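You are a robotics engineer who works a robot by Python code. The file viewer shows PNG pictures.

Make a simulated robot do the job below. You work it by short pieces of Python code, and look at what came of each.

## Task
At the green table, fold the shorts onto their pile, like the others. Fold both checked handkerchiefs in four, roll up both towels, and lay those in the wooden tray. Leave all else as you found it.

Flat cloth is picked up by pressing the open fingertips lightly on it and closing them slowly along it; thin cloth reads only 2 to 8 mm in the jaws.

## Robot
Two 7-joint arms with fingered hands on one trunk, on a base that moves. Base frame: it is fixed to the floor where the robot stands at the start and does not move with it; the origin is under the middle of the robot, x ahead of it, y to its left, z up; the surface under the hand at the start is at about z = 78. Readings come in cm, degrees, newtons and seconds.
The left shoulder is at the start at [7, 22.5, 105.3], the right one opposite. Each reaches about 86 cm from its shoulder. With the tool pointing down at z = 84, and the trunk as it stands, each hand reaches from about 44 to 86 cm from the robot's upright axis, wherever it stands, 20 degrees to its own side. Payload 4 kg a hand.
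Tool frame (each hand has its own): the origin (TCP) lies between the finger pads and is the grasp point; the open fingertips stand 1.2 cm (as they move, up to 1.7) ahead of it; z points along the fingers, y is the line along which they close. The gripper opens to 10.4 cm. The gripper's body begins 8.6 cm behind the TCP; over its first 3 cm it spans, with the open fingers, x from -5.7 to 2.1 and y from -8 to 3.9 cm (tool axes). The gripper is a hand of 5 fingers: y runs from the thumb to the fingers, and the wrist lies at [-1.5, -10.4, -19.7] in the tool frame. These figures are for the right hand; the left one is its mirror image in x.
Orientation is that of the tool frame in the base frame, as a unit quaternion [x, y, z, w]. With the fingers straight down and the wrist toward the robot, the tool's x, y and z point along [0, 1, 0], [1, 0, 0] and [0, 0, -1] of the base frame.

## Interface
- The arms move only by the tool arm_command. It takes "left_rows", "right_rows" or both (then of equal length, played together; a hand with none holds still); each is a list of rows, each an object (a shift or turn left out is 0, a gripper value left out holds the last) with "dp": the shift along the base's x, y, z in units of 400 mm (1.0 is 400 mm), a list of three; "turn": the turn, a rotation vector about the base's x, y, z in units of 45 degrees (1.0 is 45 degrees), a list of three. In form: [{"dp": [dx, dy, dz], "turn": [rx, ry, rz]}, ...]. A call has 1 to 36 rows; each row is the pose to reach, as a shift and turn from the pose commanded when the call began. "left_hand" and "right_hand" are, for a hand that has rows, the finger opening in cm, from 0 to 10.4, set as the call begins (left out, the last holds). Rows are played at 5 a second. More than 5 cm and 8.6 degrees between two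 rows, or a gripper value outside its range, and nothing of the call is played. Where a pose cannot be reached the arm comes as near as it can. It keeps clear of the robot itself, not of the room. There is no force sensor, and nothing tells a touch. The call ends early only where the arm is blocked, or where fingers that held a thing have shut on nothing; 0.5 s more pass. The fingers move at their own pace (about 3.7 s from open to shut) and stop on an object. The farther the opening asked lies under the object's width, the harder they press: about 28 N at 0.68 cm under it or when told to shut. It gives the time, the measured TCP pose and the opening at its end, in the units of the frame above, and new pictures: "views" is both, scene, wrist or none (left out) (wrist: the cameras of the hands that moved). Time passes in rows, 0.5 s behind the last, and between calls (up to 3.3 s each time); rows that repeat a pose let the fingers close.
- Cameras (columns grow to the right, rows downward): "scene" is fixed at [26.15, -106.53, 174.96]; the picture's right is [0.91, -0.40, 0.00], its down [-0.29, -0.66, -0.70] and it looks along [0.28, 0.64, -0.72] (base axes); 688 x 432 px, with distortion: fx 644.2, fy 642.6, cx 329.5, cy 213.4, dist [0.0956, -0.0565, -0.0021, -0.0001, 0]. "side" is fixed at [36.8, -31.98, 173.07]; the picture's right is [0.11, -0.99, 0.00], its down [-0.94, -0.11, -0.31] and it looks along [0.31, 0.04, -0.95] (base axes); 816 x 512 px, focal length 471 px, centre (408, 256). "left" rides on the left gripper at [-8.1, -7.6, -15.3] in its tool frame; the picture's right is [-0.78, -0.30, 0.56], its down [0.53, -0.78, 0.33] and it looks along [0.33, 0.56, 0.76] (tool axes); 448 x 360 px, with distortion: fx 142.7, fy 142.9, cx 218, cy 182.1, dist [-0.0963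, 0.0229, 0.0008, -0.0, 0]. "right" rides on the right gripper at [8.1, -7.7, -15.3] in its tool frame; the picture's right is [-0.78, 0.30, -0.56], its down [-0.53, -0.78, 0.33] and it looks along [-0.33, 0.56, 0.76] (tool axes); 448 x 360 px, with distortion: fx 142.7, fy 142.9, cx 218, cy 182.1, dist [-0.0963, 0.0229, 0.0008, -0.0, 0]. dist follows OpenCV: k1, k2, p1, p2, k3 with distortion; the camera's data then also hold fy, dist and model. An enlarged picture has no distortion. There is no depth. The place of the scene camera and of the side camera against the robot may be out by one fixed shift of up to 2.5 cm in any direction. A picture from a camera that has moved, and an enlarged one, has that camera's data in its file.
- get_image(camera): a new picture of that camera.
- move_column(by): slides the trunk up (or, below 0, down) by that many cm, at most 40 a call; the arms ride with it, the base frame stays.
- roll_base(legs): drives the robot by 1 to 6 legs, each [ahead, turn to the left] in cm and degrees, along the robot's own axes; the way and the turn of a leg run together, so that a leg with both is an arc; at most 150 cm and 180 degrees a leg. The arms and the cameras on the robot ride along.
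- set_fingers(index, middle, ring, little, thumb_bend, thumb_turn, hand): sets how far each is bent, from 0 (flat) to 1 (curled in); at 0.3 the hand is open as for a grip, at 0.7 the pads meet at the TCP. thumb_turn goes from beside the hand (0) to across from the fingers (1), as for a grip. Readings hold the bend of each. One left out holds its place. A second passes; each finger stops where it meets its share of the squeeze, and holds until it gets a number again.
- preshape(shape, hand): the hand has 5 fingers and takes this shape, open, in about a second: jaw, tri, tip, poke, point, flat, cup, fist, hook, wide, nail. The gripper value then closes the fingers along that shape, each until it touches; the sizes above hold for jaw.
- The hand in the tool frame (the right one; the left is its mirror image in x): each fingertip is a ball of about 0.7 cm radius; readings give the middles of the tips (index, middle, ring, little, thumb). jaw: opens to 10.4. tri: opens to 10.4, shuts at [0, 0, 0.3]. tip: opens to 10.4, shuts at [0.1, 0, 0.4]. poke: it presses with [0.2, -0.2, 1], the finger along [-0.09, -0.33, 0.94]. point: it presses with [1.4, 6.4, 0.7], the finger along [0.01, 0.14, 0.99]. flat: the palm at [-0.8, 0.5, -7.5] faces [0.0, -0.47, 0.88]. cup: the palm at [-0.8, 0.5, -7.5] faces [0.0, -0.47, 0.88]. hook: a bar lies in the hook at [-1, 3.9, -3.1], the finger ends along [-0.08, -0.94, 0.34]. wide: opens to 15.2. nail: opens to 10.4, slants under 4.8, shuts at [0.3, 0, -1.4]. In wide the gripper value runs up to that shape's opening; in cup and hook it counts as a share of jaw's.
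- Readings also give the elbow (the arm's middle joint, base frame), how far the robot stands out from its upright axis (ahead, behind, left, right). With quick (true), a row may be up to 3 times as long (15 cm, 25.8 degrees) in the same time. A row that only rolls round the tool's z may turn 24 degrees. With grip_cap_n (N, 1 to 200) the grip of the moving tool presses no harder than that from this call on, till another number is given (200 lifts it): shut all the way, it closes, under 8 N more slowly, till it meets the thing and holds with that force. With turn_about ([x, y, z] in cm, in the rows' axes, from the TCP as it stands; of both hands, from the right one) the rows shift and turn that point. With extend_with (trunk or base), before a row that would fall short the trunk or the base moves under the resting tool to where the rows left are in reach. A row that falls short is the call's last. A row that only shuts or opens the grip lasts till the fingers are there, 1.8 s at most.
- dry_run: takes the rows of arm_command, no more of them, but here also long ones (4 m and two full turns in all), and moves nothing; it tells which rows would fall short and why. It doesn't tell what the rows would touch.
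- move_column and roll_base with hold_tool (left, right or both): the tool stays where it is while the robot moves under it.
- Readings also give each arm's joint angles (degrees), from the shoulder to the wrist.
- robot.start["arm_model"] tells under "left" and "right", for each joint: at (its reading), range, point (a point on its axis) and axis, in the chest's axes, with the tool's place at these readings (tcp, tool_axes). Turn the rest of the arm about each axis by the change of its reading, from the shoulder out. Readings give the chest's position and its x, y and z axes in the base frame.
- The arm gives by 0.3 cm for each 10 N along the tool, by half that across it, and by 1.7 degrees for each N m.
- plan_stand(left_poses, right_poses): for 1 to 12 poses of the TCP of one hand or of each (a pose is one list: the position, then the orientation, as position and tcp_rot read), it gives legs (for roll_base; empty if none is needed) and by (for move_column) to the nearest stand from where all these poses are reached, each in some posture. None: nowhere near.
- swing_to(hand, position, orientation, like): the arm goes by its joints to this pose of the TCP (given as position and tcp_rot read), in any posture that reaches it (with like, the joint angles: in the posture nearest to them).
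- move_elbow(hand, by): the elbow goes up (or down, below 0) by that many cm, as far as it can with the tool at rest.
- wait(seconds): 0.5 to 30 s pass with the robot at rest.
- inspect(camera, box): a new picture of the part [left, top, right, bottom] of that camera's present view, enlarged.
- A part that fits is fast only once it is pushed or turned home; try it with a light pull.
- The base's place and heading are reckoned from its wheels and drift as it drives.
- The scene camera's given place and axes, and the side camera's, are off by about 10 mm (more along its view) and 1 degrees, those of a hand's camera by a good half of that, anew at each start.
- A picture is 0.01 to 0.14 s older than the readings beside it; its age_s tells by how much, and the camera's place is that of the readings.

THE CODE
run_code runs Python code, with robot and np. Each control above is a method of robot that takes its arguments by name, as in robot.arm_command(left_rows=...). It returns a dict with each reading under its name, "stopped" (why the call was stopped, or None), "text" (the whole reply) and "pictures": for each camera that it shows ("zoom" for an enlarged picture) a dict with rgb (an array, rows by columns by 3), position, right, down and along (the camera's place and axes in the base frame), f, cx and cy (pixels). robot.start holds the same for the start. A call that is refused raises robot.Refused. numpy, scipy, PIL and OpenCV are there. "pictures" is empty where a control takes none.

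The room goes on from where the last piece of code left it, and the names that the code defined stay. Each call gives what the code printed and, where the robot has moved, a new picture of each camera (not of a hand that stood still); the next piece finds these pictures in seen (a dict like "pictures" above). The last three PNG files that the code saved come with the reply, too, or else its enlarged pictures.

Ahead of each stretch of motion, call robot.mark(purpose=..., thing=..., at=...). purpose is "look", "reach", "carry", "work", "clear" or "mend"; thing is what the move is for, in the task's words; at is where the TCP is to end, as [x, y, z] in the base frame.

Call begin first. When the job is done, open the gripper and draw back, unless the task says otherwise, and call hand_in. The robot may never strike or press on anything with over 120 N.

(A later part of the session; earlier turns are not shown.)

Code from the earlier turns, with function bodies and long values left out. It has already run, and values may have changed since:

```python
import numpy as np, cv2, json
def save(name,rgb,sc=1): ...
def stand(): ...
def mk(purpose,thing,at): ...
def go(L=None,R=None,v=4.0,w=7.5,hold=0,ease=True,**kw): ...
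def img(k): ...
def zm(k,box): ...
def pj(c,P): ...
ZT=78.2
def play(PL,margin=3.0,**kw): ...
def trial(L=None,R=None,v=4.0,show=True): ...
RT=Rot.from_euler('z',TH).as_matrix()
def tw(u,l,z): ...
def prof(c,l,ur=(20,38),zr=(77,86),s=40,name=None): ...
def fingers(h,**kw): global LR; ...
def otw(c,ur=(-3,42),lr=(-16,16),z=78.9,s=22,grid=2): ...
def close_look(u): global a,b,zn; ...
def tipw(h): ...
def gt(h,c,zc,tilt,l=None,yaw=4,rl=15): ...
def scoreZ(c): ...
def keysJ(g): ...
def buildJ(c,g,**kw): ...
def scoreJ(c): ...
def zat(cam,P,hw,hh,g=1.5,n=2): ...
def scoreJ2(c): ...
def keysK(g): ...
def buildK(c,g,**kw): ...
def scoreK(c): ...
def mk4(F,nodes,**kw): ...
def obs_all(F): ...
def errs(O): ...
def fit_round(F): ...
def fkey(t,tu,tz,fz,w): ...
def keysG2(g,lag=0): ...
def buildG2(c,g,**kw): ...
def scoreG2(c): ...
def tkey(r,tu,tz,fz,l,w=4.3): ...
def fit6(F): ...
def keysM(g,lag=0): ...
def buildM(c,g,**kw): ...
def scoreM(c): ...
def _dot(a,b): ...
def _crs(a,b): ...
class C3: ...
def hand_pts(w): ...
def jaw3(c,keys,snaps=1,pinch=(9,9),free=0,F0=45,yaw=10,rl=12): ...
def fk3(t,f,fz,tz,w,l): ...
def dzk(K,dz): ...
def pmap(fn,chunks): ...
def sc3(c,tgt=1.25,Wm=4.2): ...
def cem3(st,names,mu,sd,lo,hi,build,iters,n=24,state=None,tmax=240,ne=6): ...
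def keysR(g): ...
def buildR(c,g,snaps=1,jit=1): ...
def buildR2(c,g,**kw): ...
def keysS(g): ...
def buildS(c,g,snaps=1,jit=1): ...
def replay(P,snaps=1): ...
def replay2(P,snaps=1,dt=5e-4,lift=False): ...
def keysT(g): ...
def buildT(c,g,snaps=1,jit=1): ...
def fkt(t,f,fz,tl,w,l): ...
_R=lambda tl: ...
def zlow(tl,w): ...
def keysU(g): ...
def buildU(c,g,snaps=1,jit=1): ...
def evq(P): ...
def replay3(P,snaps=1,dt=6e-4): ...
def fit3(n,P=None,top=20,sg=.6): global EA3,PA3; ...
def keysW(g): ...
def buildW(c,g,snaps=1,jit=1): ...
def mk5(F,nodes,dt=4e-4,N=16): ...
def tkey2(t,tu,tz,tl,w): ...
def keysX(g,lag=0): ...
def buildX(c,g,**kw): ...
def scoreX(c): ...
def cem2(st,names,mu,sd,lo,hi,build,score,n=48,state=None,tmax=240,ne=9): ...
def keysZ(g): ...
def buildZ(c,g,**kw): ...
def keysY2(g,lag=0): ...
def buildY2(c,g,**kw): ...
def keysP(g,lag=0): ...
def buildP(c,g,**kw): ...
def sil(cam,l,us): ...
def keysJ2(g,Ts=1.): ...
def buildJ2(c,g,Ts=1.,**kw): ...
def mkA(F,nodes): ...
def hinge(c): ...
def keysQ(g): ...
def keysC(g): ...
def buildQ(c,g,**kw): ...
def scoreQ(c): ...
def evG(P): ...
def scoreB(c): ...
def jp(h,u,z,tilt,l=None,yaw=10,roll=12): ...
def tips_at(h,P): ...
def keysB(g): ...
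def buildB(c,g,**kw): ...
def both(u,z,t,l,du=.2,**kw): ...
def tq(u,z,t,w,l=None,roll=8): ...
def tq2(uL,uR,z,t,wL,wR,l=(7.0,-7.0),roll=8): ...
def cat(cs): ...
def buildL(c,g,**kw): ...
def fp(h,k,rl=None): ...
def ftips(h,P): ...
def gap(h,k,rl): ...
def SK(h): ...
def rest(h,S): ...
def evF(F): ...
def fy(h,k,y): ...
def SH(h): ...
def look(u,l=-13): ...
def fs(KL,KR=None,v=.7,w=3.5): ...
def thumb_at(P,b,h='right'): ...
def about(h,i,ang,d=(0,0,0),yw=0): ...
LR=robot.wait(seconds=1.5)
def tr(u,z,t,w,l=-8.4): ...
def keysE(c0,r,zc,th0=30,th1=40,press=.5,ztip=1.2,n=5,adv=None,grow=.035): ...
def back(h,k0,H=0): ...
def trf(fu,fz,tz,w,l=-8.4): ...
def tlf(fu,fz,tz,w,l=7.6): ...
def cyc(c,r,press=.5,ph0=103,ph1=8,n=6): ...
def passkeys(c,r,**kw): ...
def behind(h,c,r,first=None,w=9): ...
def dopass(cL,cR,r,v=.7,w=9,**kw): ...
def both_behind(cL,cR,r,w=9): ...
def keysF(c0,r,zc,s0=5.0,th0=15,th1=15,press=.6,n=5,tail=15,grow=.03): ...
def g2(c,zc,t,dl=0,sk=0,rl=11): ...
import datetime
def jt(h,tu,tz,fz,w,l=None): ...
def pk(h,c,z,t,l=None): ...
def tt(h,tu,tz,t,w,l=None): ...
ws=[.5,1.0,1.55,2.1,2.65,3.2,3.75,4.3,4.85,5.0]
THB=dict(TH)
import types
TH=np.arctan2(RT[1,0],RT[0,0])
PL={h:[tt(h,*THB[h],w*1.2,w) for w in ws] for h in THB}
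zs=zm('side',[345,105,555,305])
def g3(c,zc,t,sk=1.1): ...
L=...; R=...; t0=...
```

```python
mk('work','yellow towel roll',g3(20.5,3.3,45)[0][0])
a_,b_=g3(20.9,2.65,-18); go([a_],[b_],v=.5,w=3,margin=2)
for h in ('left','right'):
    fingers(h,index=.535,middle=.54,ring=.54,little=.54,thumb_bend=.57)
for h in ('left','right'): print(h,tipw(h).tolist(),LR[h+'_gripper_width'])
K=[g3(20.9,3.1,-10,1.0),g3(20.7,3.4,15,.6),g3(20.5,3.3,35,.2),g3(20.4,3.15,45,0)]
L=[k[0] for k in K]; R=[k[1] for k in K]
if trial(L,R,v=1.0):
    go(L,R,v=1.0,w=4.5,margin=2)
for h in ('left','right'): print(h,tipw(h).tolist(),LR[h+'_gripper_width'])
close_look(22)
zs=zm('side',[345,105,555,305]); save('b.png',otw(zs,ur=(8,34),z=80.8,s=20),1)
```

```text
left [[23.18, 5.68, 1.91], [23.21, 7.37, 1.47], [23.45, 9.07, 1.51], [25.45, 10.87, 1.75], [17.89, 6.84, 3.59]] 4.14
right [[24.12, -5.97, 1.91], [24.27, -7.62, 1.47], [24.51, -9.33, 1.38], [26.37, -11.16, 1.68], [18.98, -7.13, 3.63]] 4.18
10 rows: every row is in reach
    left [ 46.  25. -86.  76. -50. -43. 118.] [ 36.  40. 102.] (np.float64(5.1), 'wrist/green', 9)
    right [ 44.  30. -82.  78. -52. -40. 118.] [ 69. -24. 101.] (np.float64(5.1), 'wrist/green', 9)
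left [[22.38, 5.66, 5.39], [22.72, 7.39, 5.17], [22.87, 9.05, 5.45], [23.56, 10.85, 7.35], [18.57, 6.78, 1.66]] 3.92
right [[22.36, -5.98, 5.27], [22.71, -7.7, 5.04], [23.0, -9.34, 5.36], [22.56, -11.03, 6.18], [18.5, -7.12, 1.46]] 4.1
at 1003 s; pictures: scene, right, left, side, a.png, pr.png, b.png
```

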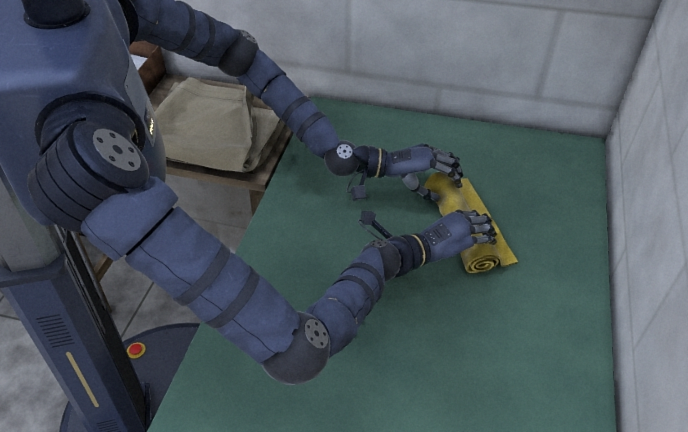

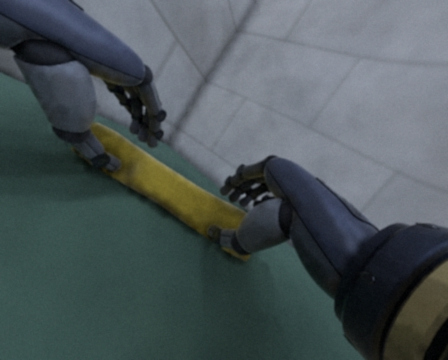

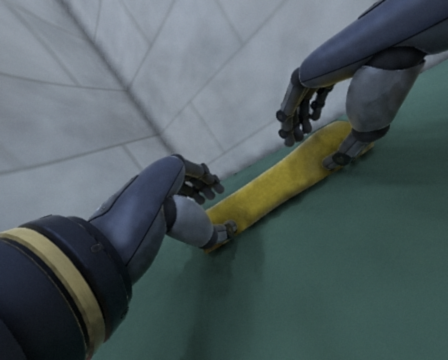

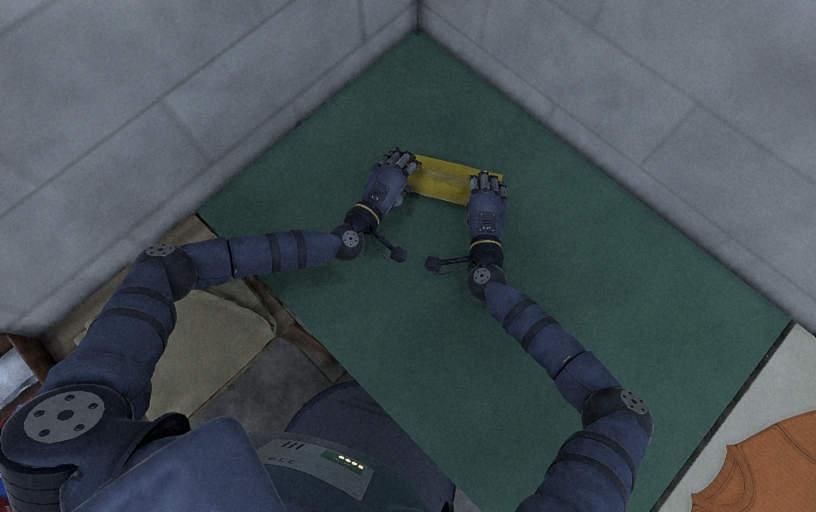

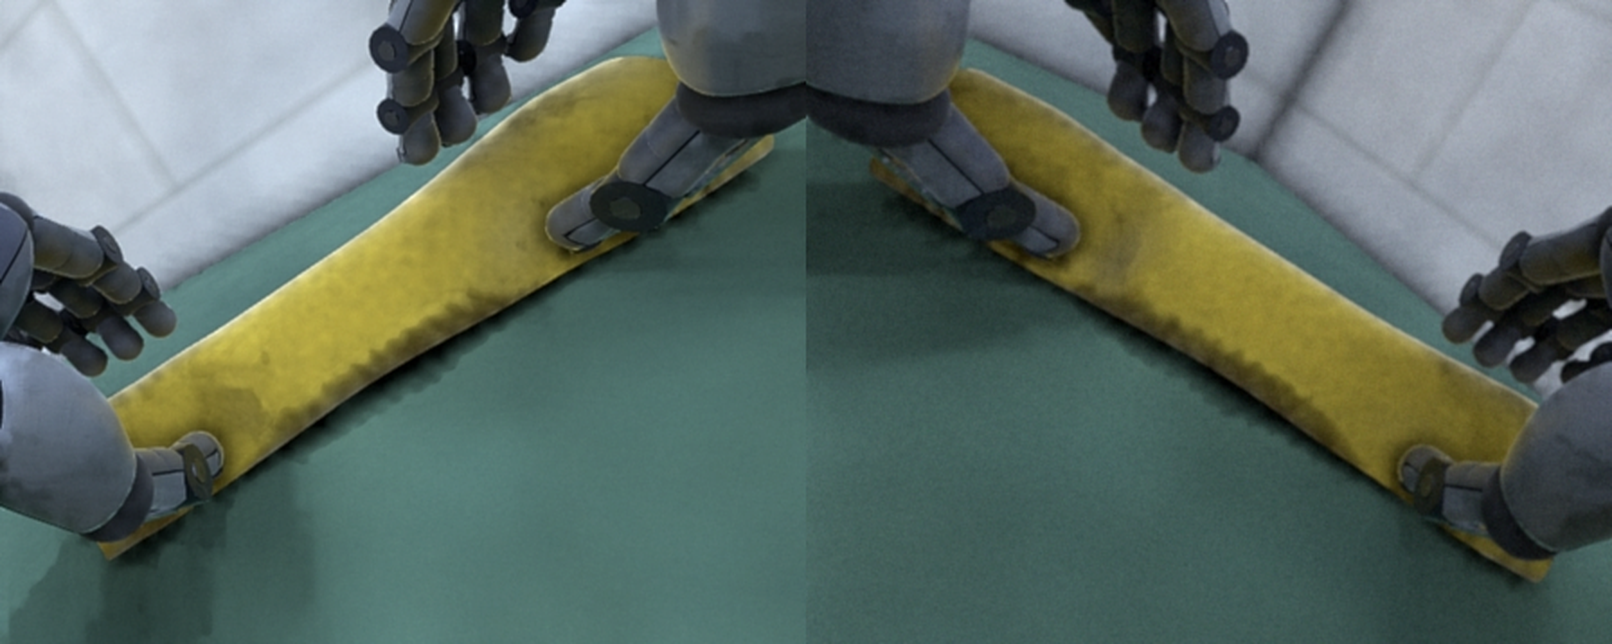

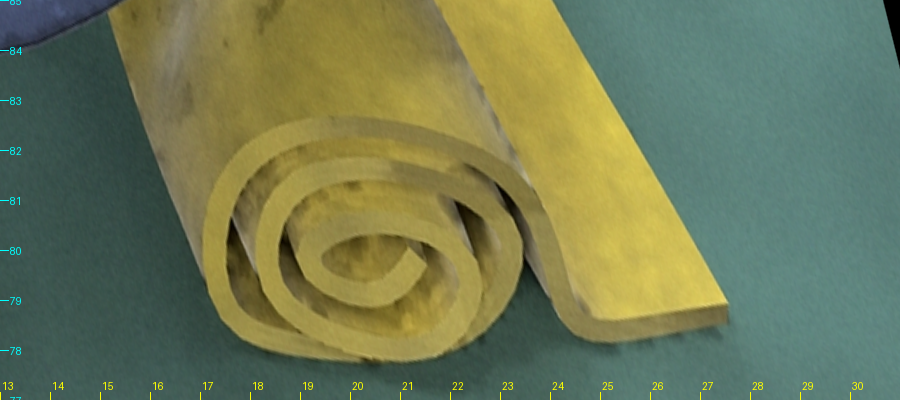

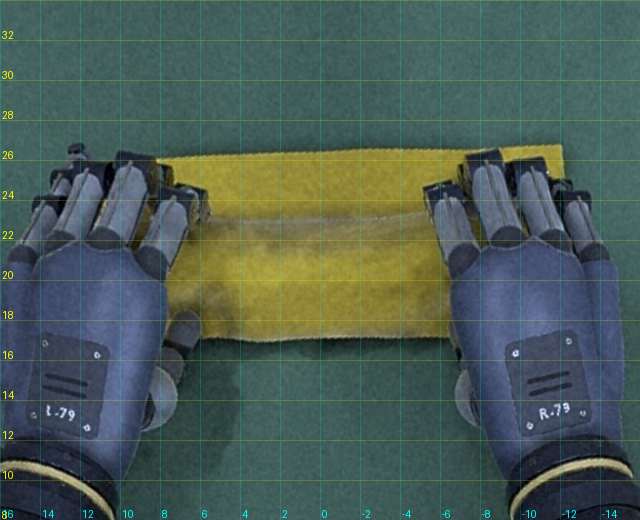

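```python
mk('mend','yellow towel roll',g3(20.9,2.15,33,.2)[0][0])
for h in ('left','right'):
    fingers(h,index=.42,middle=.42,ring=.42,little=.42,thumb_bend=.58)
a_,b_=g3(21.0,2.15,33,.3); go([a_],[b_],v=.5,w=3,margin=2)
for h in ('left','right'): print(h,tipw(h).tolist(),LR[h+'_gripper_width'])
for h in ('left','right'):
    fingers(h,index=.59,middle=.595,ring=.595,little=.6,thumb_bend=.595)
for h in ('left','right'): print(h,tipw(h).tolist(),LR[h+'_gripper_width'],LR[h+'_bend'])
close_look(22)
K=[g3(20.5,4.5,30,.2),g3(17,7,10,0),g3(12,7.5,-20,0),g3(8,7,-38,0)]
L=[k[0] for k in K]; R=[k[1] for k in K]; trial(L,R,v=1.2)
```

```text
left [[24.37, 5.57, 4.87], [24.81, 7.22, 4.73], [24.97, 8.92, 4.97], [24.59, 10.51, 5.88], [18.88, 6.72, 1.51]] 5.04
right [[24.63, -5.83, 4.65], [25.0, -7.39, 4.46], [25.31, -9.15, 4.6], [24.9, -10.76, 5.63], [19.04, -7.08, 1.05]] 5.22
left [[22.67, 5.74, 3.66], [22.98, 7.5, 3.47], [23.23, 9.16, 3.59], [24.39, 11.09, 5.26], [19.24, 6.73, 1.44]] 2.74 [0.58, 0.59, 0.58, 0.46, 0.6, 0.99]
right [[22.9, -6.1, 3.46], [23.3, -7.63, 3.35], [23.51, -9.52, 3.43], [24.54, -11.27, 4.84], [19.34, -7.02, 1.18]] 2.95 [0.59, 0.58, 0.59, 0.47, 0.56, 0.99]
14 rows: every row is in reach
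    left [ 76.  22. -98.  69.  94. -65.  45.] [ 44.  43. 115.] (np.float64(9.1), 'wrist/green', 0)
    right [ 78.  27. -99.  72.  96. -63.  44.] [ 76. -19. 116.] (np.float64(9.0), 'wrist/green', 0)
at 1009 s; pictures: scene, right, left, side, a.png, pr.png
```

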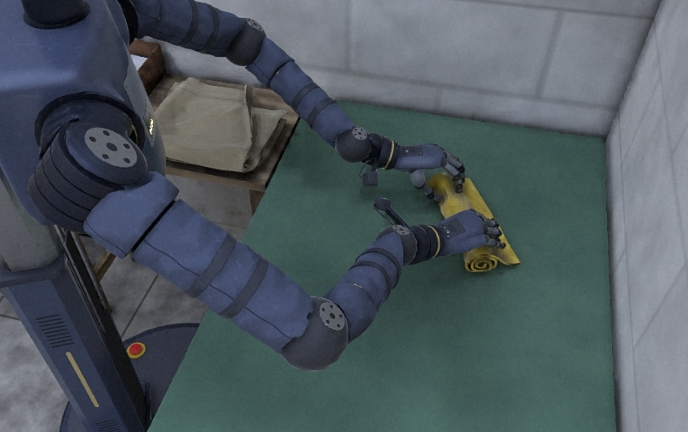

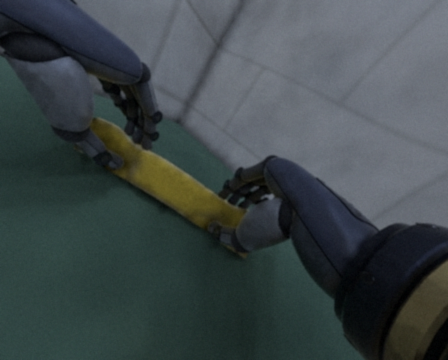

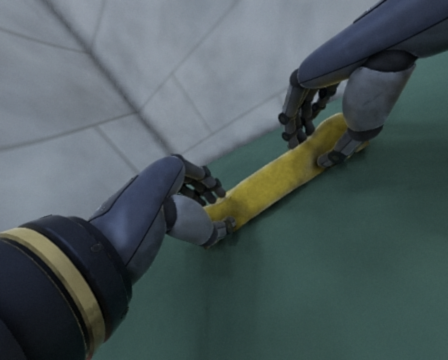

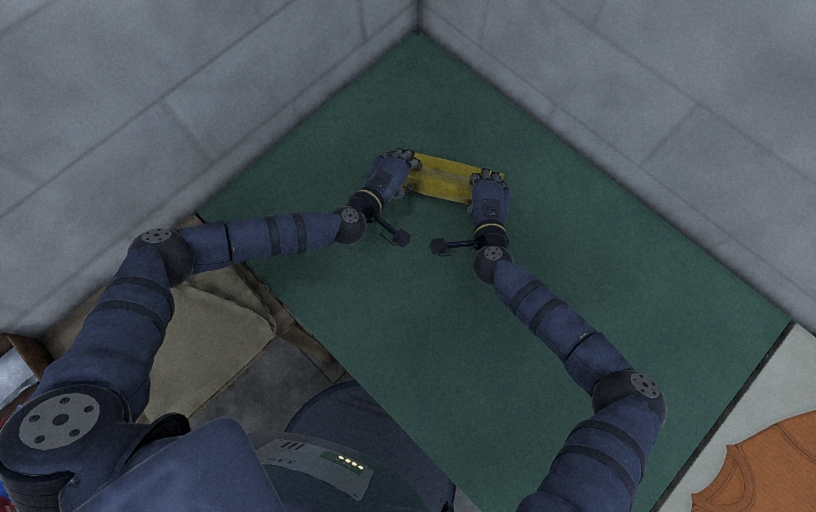

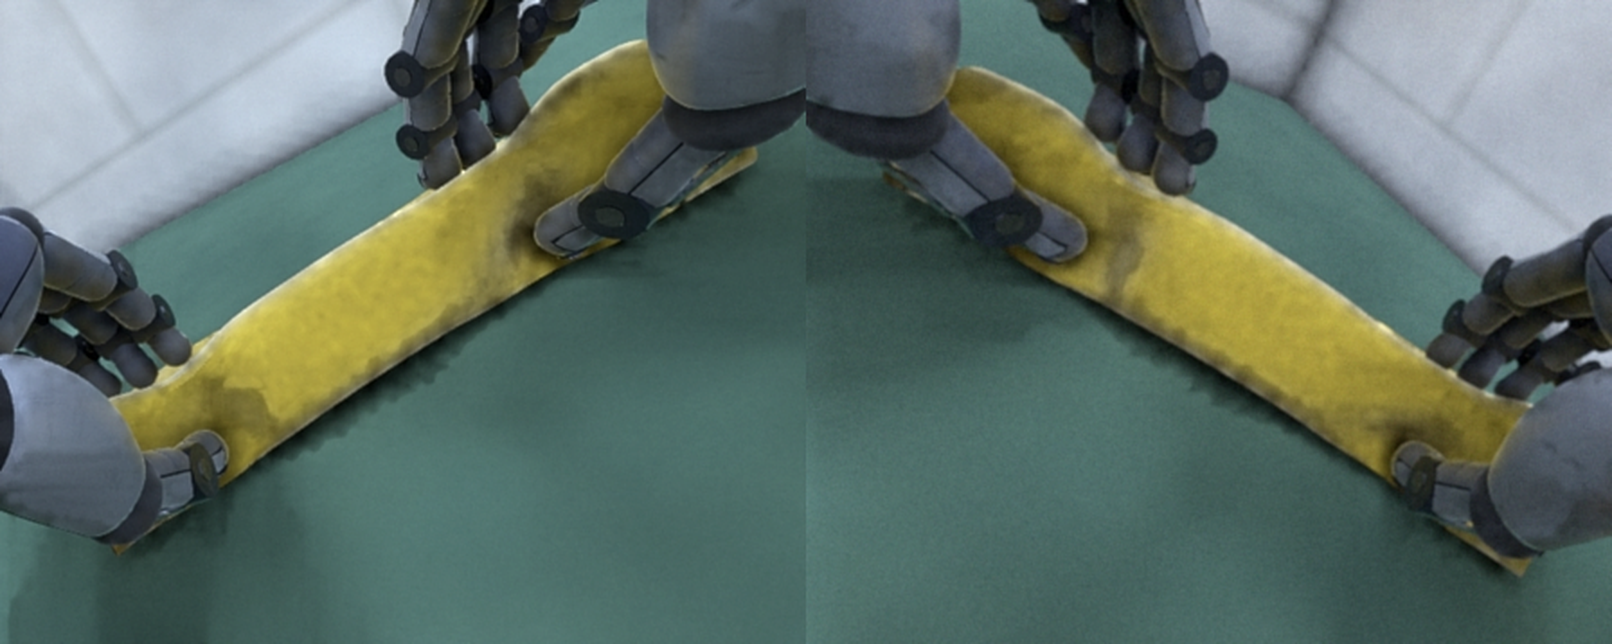

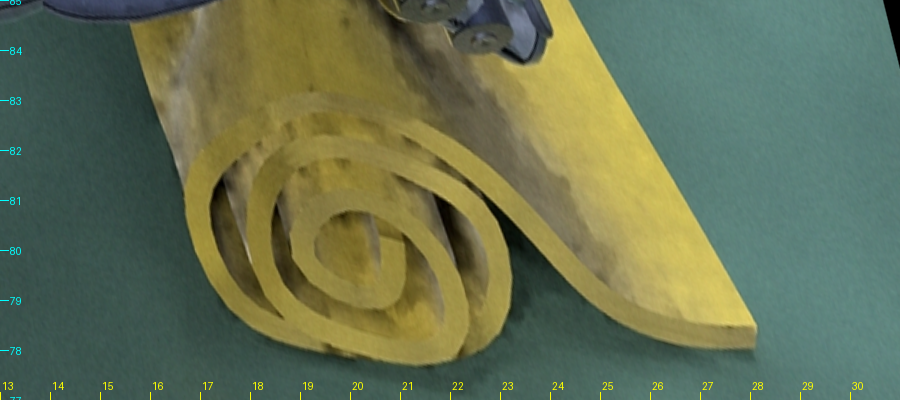

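```python
mk('work','yellow towel roll',g3(17.5,5.5,5,0)[0][0])
K=[g3(20.9,3.2,29,.3),g3(19.5,4.6,18,.2),g3(17.5,5.5,5,0)]
go([k[0] for k in K],[k[1] for k in K],v=[.5,.9,1.0],w=3.5,margin=2)
for h in ('left','right'): print(h,tipw(h).tolist(),LR[h+'_gripper_width'])
close_look(18)
uv=pj(img('scene'),tw(18,-12.5,82)); zn=zm('scene',[int(uv[0]-55),int(uv[1]-40),int(uv[0]+55),int(uv[1]+40)]); save('pr.png',prof(zn,-12.5,ur=(9,27),zr=(77,89),s=45),1)
```

```text
left [[19.73, 5.74, 5.87], [19.83, 7.49, 5.62], [20.17, 9.17, 5.55], [21.98, 11.1, 6.48], [15.23, 6.72, 5.51]] 2.95
right [[19.57, -6.12, 5.71], [19.91, -7.87, 5.38], [20.22, -9.51, 5.41], [20.48, -11.16, 6.32], [15.32, -6.99, 5.41]] 2.92
at 1011 s; pictures: scene, right, left, side, a.png, pr.png
```

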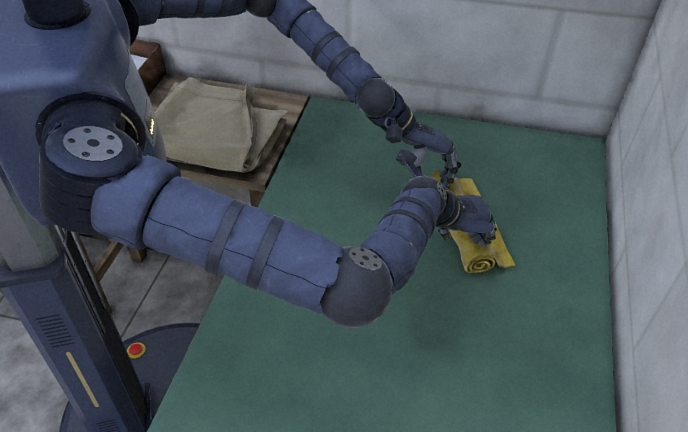

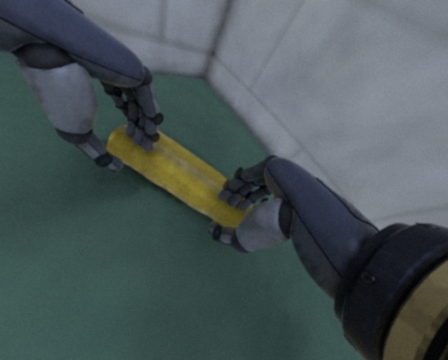

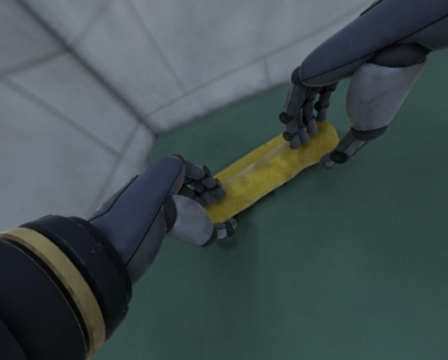

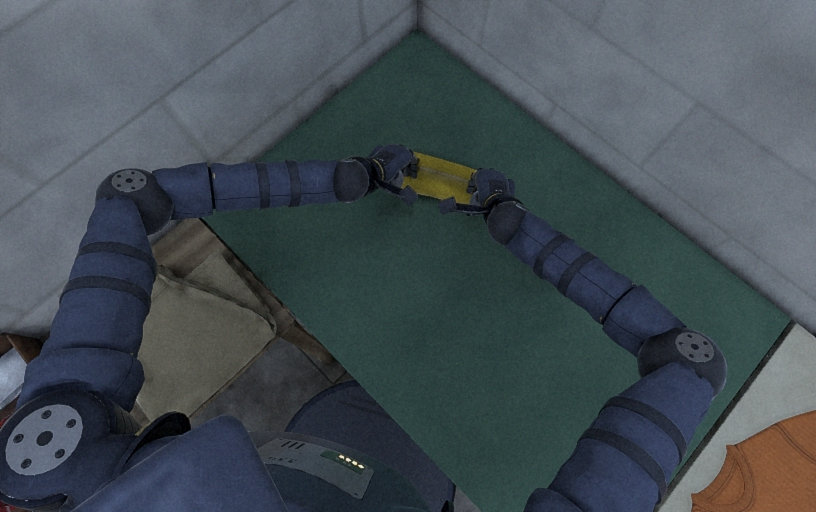

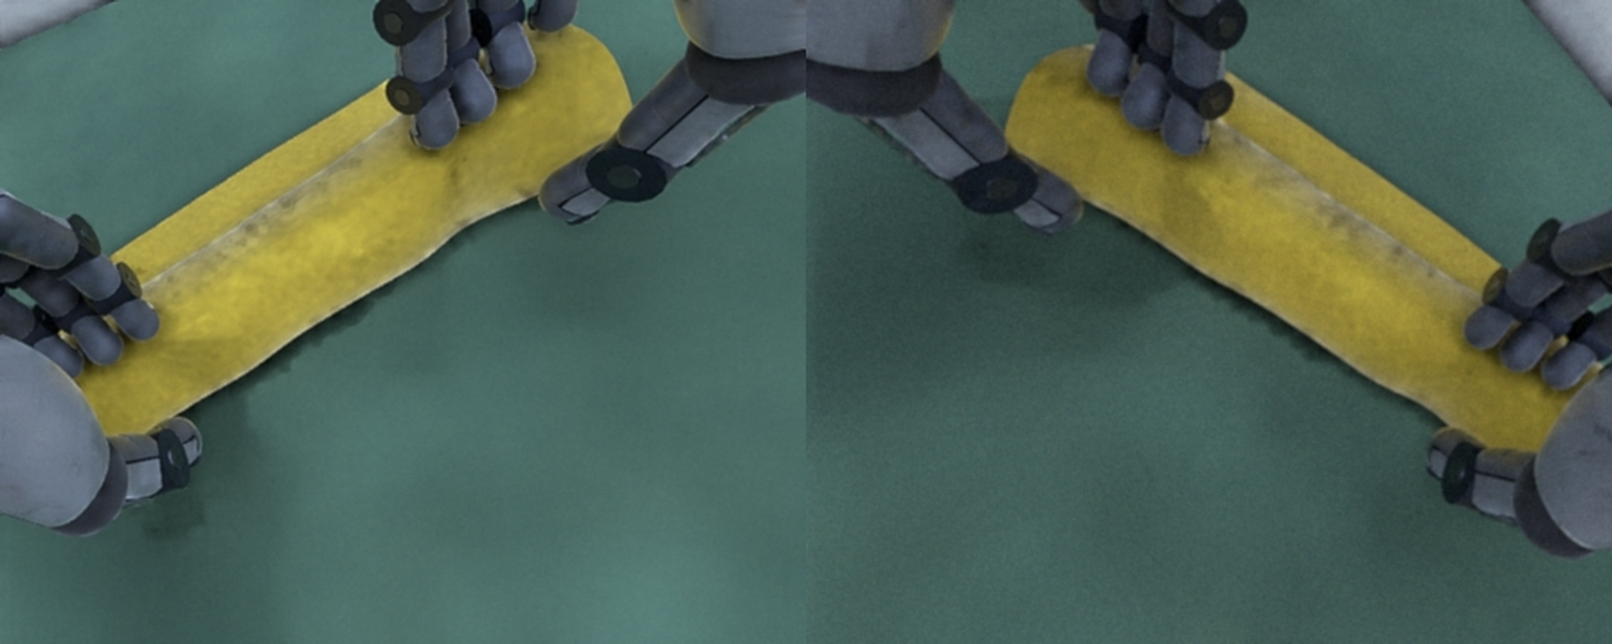

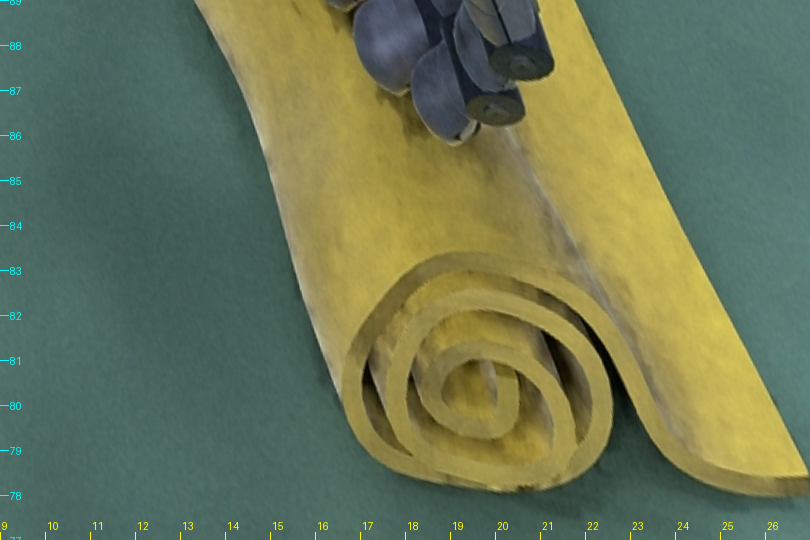

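```python
def g4(c,zc,t,sk=0,dl=0,sp_=6.3): return gt('left',c-sk/2,zc,t,l=sp_+dl,yaw=8,rl=15),gt('right',c+sk/2,zc,t,l=-sp_+dl,yaw=8,rl=15)
mk('reach','yellow towel roll',g4(20,1.35,9)[0][0])
K=[g4(18,7.0,6,dl=-.2),g4(19.8,6.6,8,dl=-.2),g4(19.9,4.0,9,dl=-.2),g4(20,1.6,9,dl=-.2)]
L=[k[0] for k in K]; R=[k[1] for k in K]
if trial(L,R,v=1.0):
    go(L,R,v=[.6,.5,.9,.8],w=3.5,margin=2,lh=8.2,rh=8.2)
for h in ('left','right'): print(h,tipw(h).tolist(),LR[h+'_gripper_width'])
close_look(21)
zs=zm('side',[345,105,555,305]); save('b.png',otw(zs,ur=(8,34),z=80.8,s=20),1)
```

```text
10 rows: every row is in reach
    left [ 66.  24. -99.  72.  28. -31.  80.] [ 42.  42. 110.] (np.float64(9.5), 'elbow/wallL', 1)
    right [ 66.  29. -98.  75.  28. -30.  80.] [ 74. -21. 110.] (np.float64(13.9), 'wrist/green', 9)
left [[24.58, 4.87, 2.42], [24.91, 6.58, 2.11], [25.2, 8.13, 2.09], [25.13, 9.9, 3.03], [15.33, 6.7, 0.99]] 8.46
right [[24.61, -5.2, 2.46], [24.95, -6.79, 2.06], [25.32, -8.56, 2.09], [25.45, -10.31, 3.19], [15.26, -7.24, 1.09]] 8.35
at 1015 s; pictures: scene, right, left, side, a.png, pr.png, b.png
```

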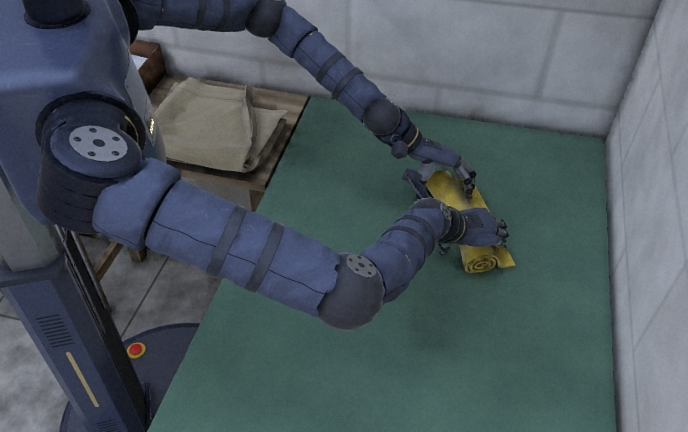

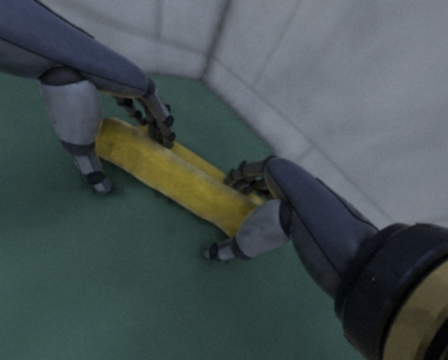

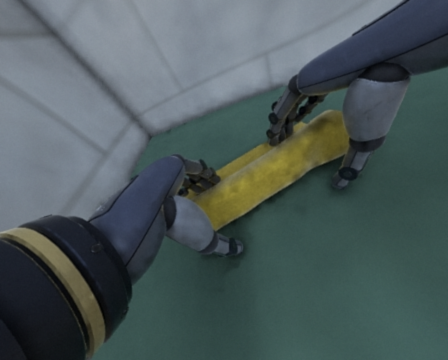

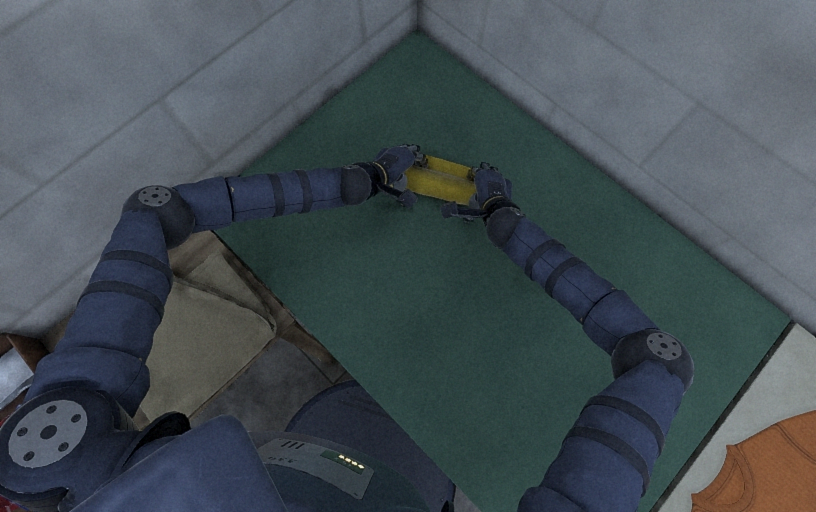

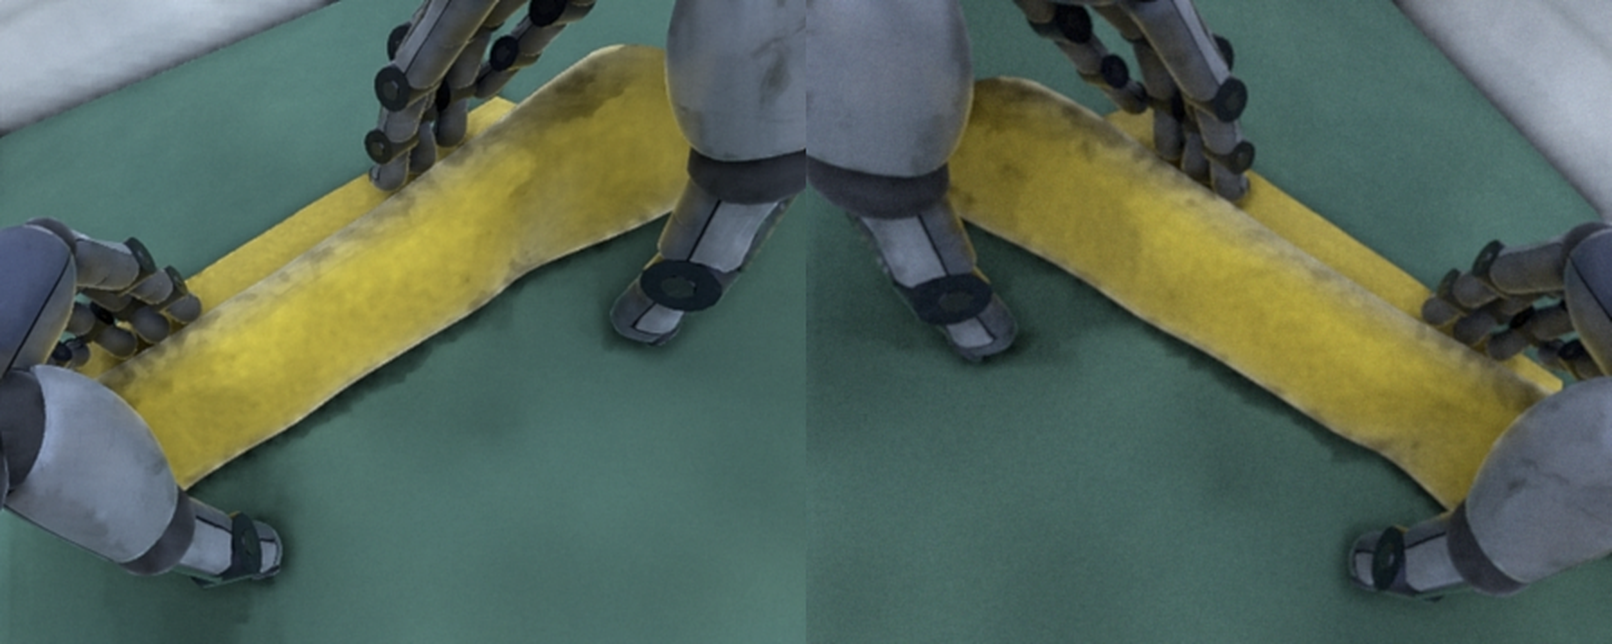

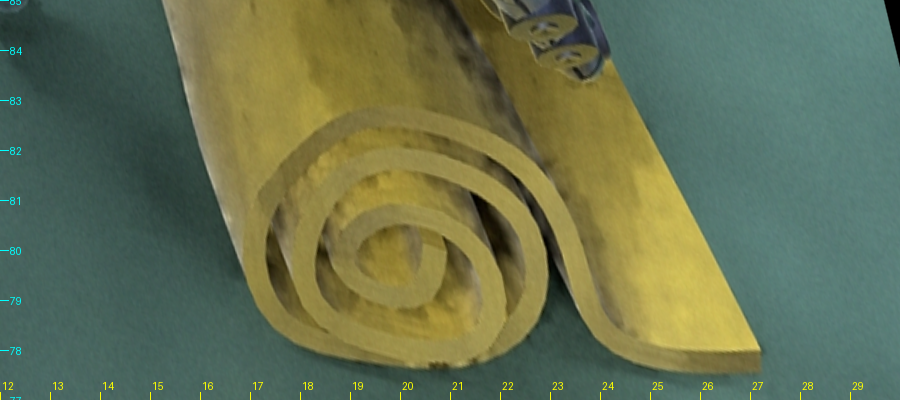

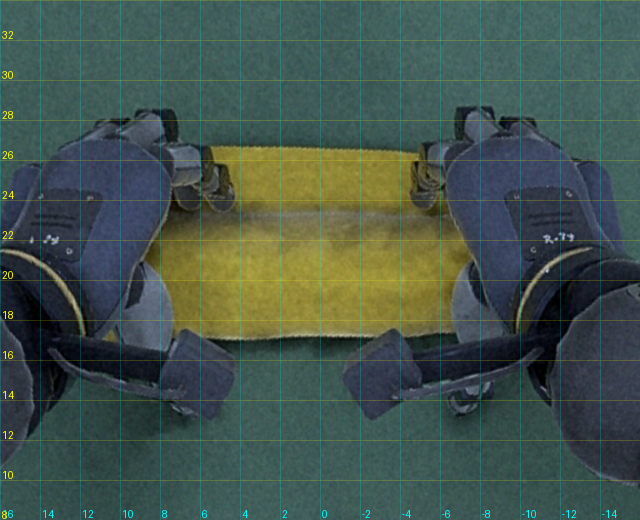

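```python
mk('reach','yellow towel roll',g4(20.3,1.15,9)[0][0])
K=[g4(20+.3*min(1,i/8),1.55-.4*min(1,i/10),9,dl=-.2) for i in range(1,14)]
play({'left':[k[0] for k in K],'right':[k[1] for k in K]},grip_cap_n=6,lh=2.3,rh=2.3,margin=2)
for h in ('left','right'): print(h,tipw(h).tolist(),LR[h+'_gripper_width'])
close_look(21)
```

```text
left [[21.87, 5.2, 1.67], [22.0, 6.85, 1.36], [21.76, 8.66, 1.18], [21.78, 10.45, 1.96], [17.84, 6.22, 1.04]] 2.02
right [[21.64, -5.61, 1.6], [21.89, -7.3, 1.33], [21.77, -8.93, 1.19], [21.85, -10.76, 2.07], [17.94, -6.66, 1.06]] 1.98
at 1019 s; pictures: scene, right, left, side, a.png, pr.png
```

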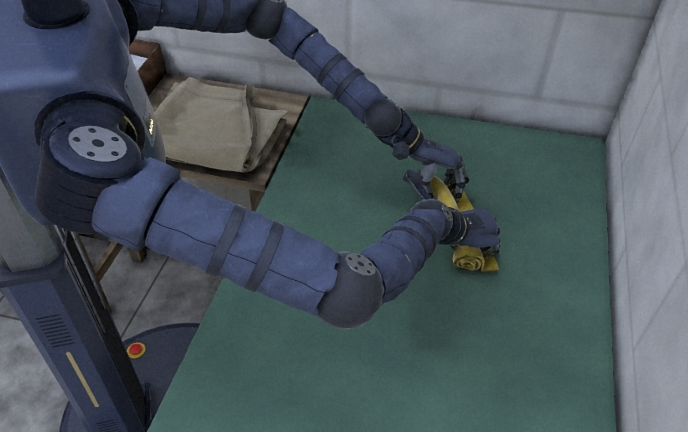

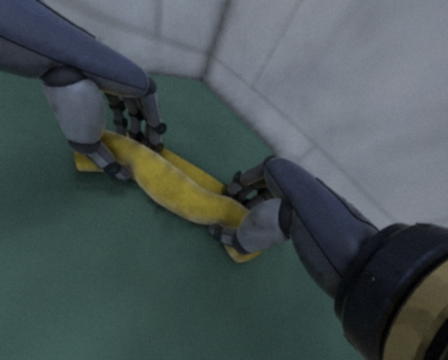

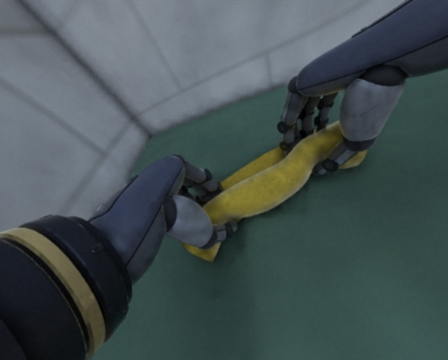

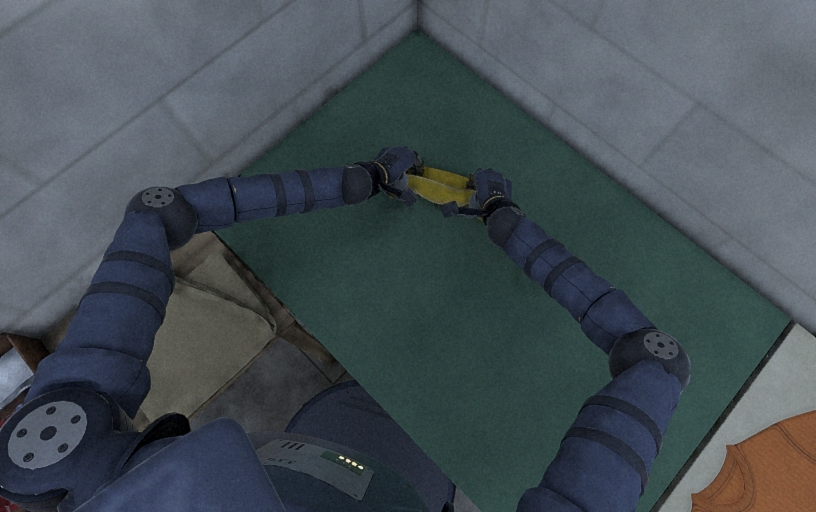

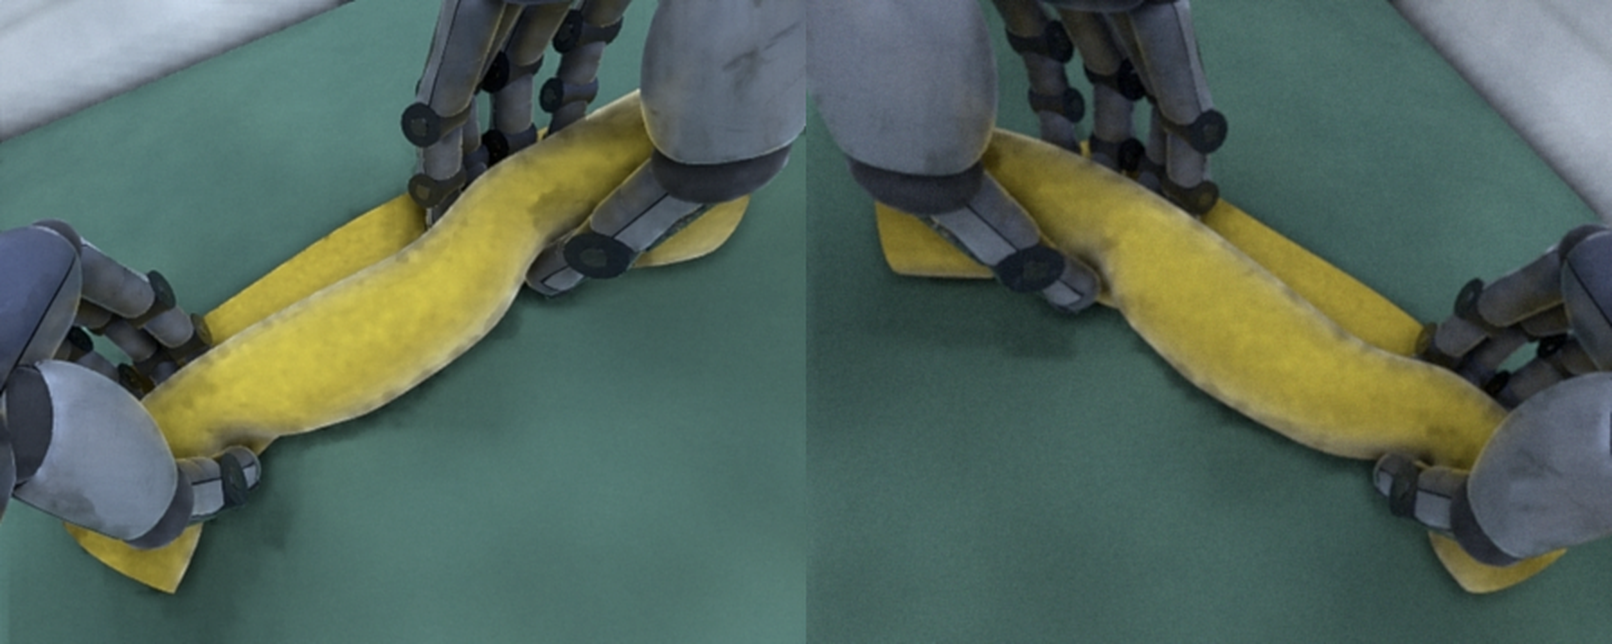

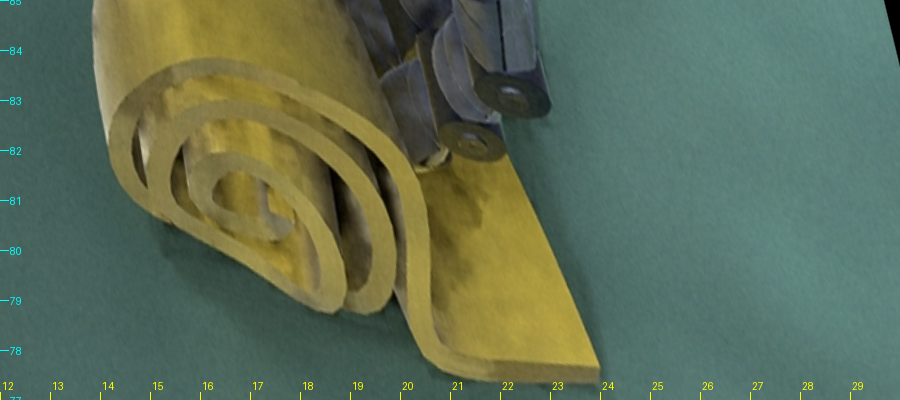

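```python
K=[g4(20.2,3.0,8,dl=-.2),g4(17.5,5.8,-4,dl=-.2),g4(12.5,7,-24,dl=-.2),g4(8,6.8,-40,dl=-.2)]
L=[k[0] for k in K]; R=[k[1] for k in K]
mk('work','yellow towel roll',L[-1][0])
if trial(L,R,v=1.2):
    go(L,R,v=[.7,1.2,1.4,1.3],w=4.5,margin=2)
for h in ('left','right'): print(h,tipw(h).tolist(),LR[h+'_gripper_width'])
def ev(u,z=82,l=-12.5):
    uv=pj(img('scene'),tw(u,l,z)); zn=zm('scene',[int(uv[0]-55),int(uv[1]-42),int(uv[0]+55),int(uv[1]+42)]); save('pr.png',prof(zn,l,ur=(u-9,u+9),zr=(77,90),s=45),1)
close_look(8); ev(8,83)
```

```text
14 rows: every row is in reach
    left [  77.   22. -100.   67.  100.  -63.   44.] [ 44.  42. 115.] (np.float64(10.6), 'elbow/wallL', 5)
    right [  78.   26. -101.   69.  102.  -62.   42.] [ 76. -18. 116.] (np.float64(14.1), 'wrist/green', 0)
left [[9.08, 5.19, 6.1], [8.88, 7.02, 5.74], [8.49, 8.79, 5.91], [9.29, 10.52, 6.35], [6.25, 6.21, 8.5]] 1.51
right [[9.07, -5.61, 5.97], [9.04, -7.3, 5.62], [8.78, -8.94, 5.68], [9.57, -10.75, 6.14], [6.35, -6.85, 8.38]] 1.94
at 1023 s; pictures: scene, right, left, side, a.png, pr.png
```

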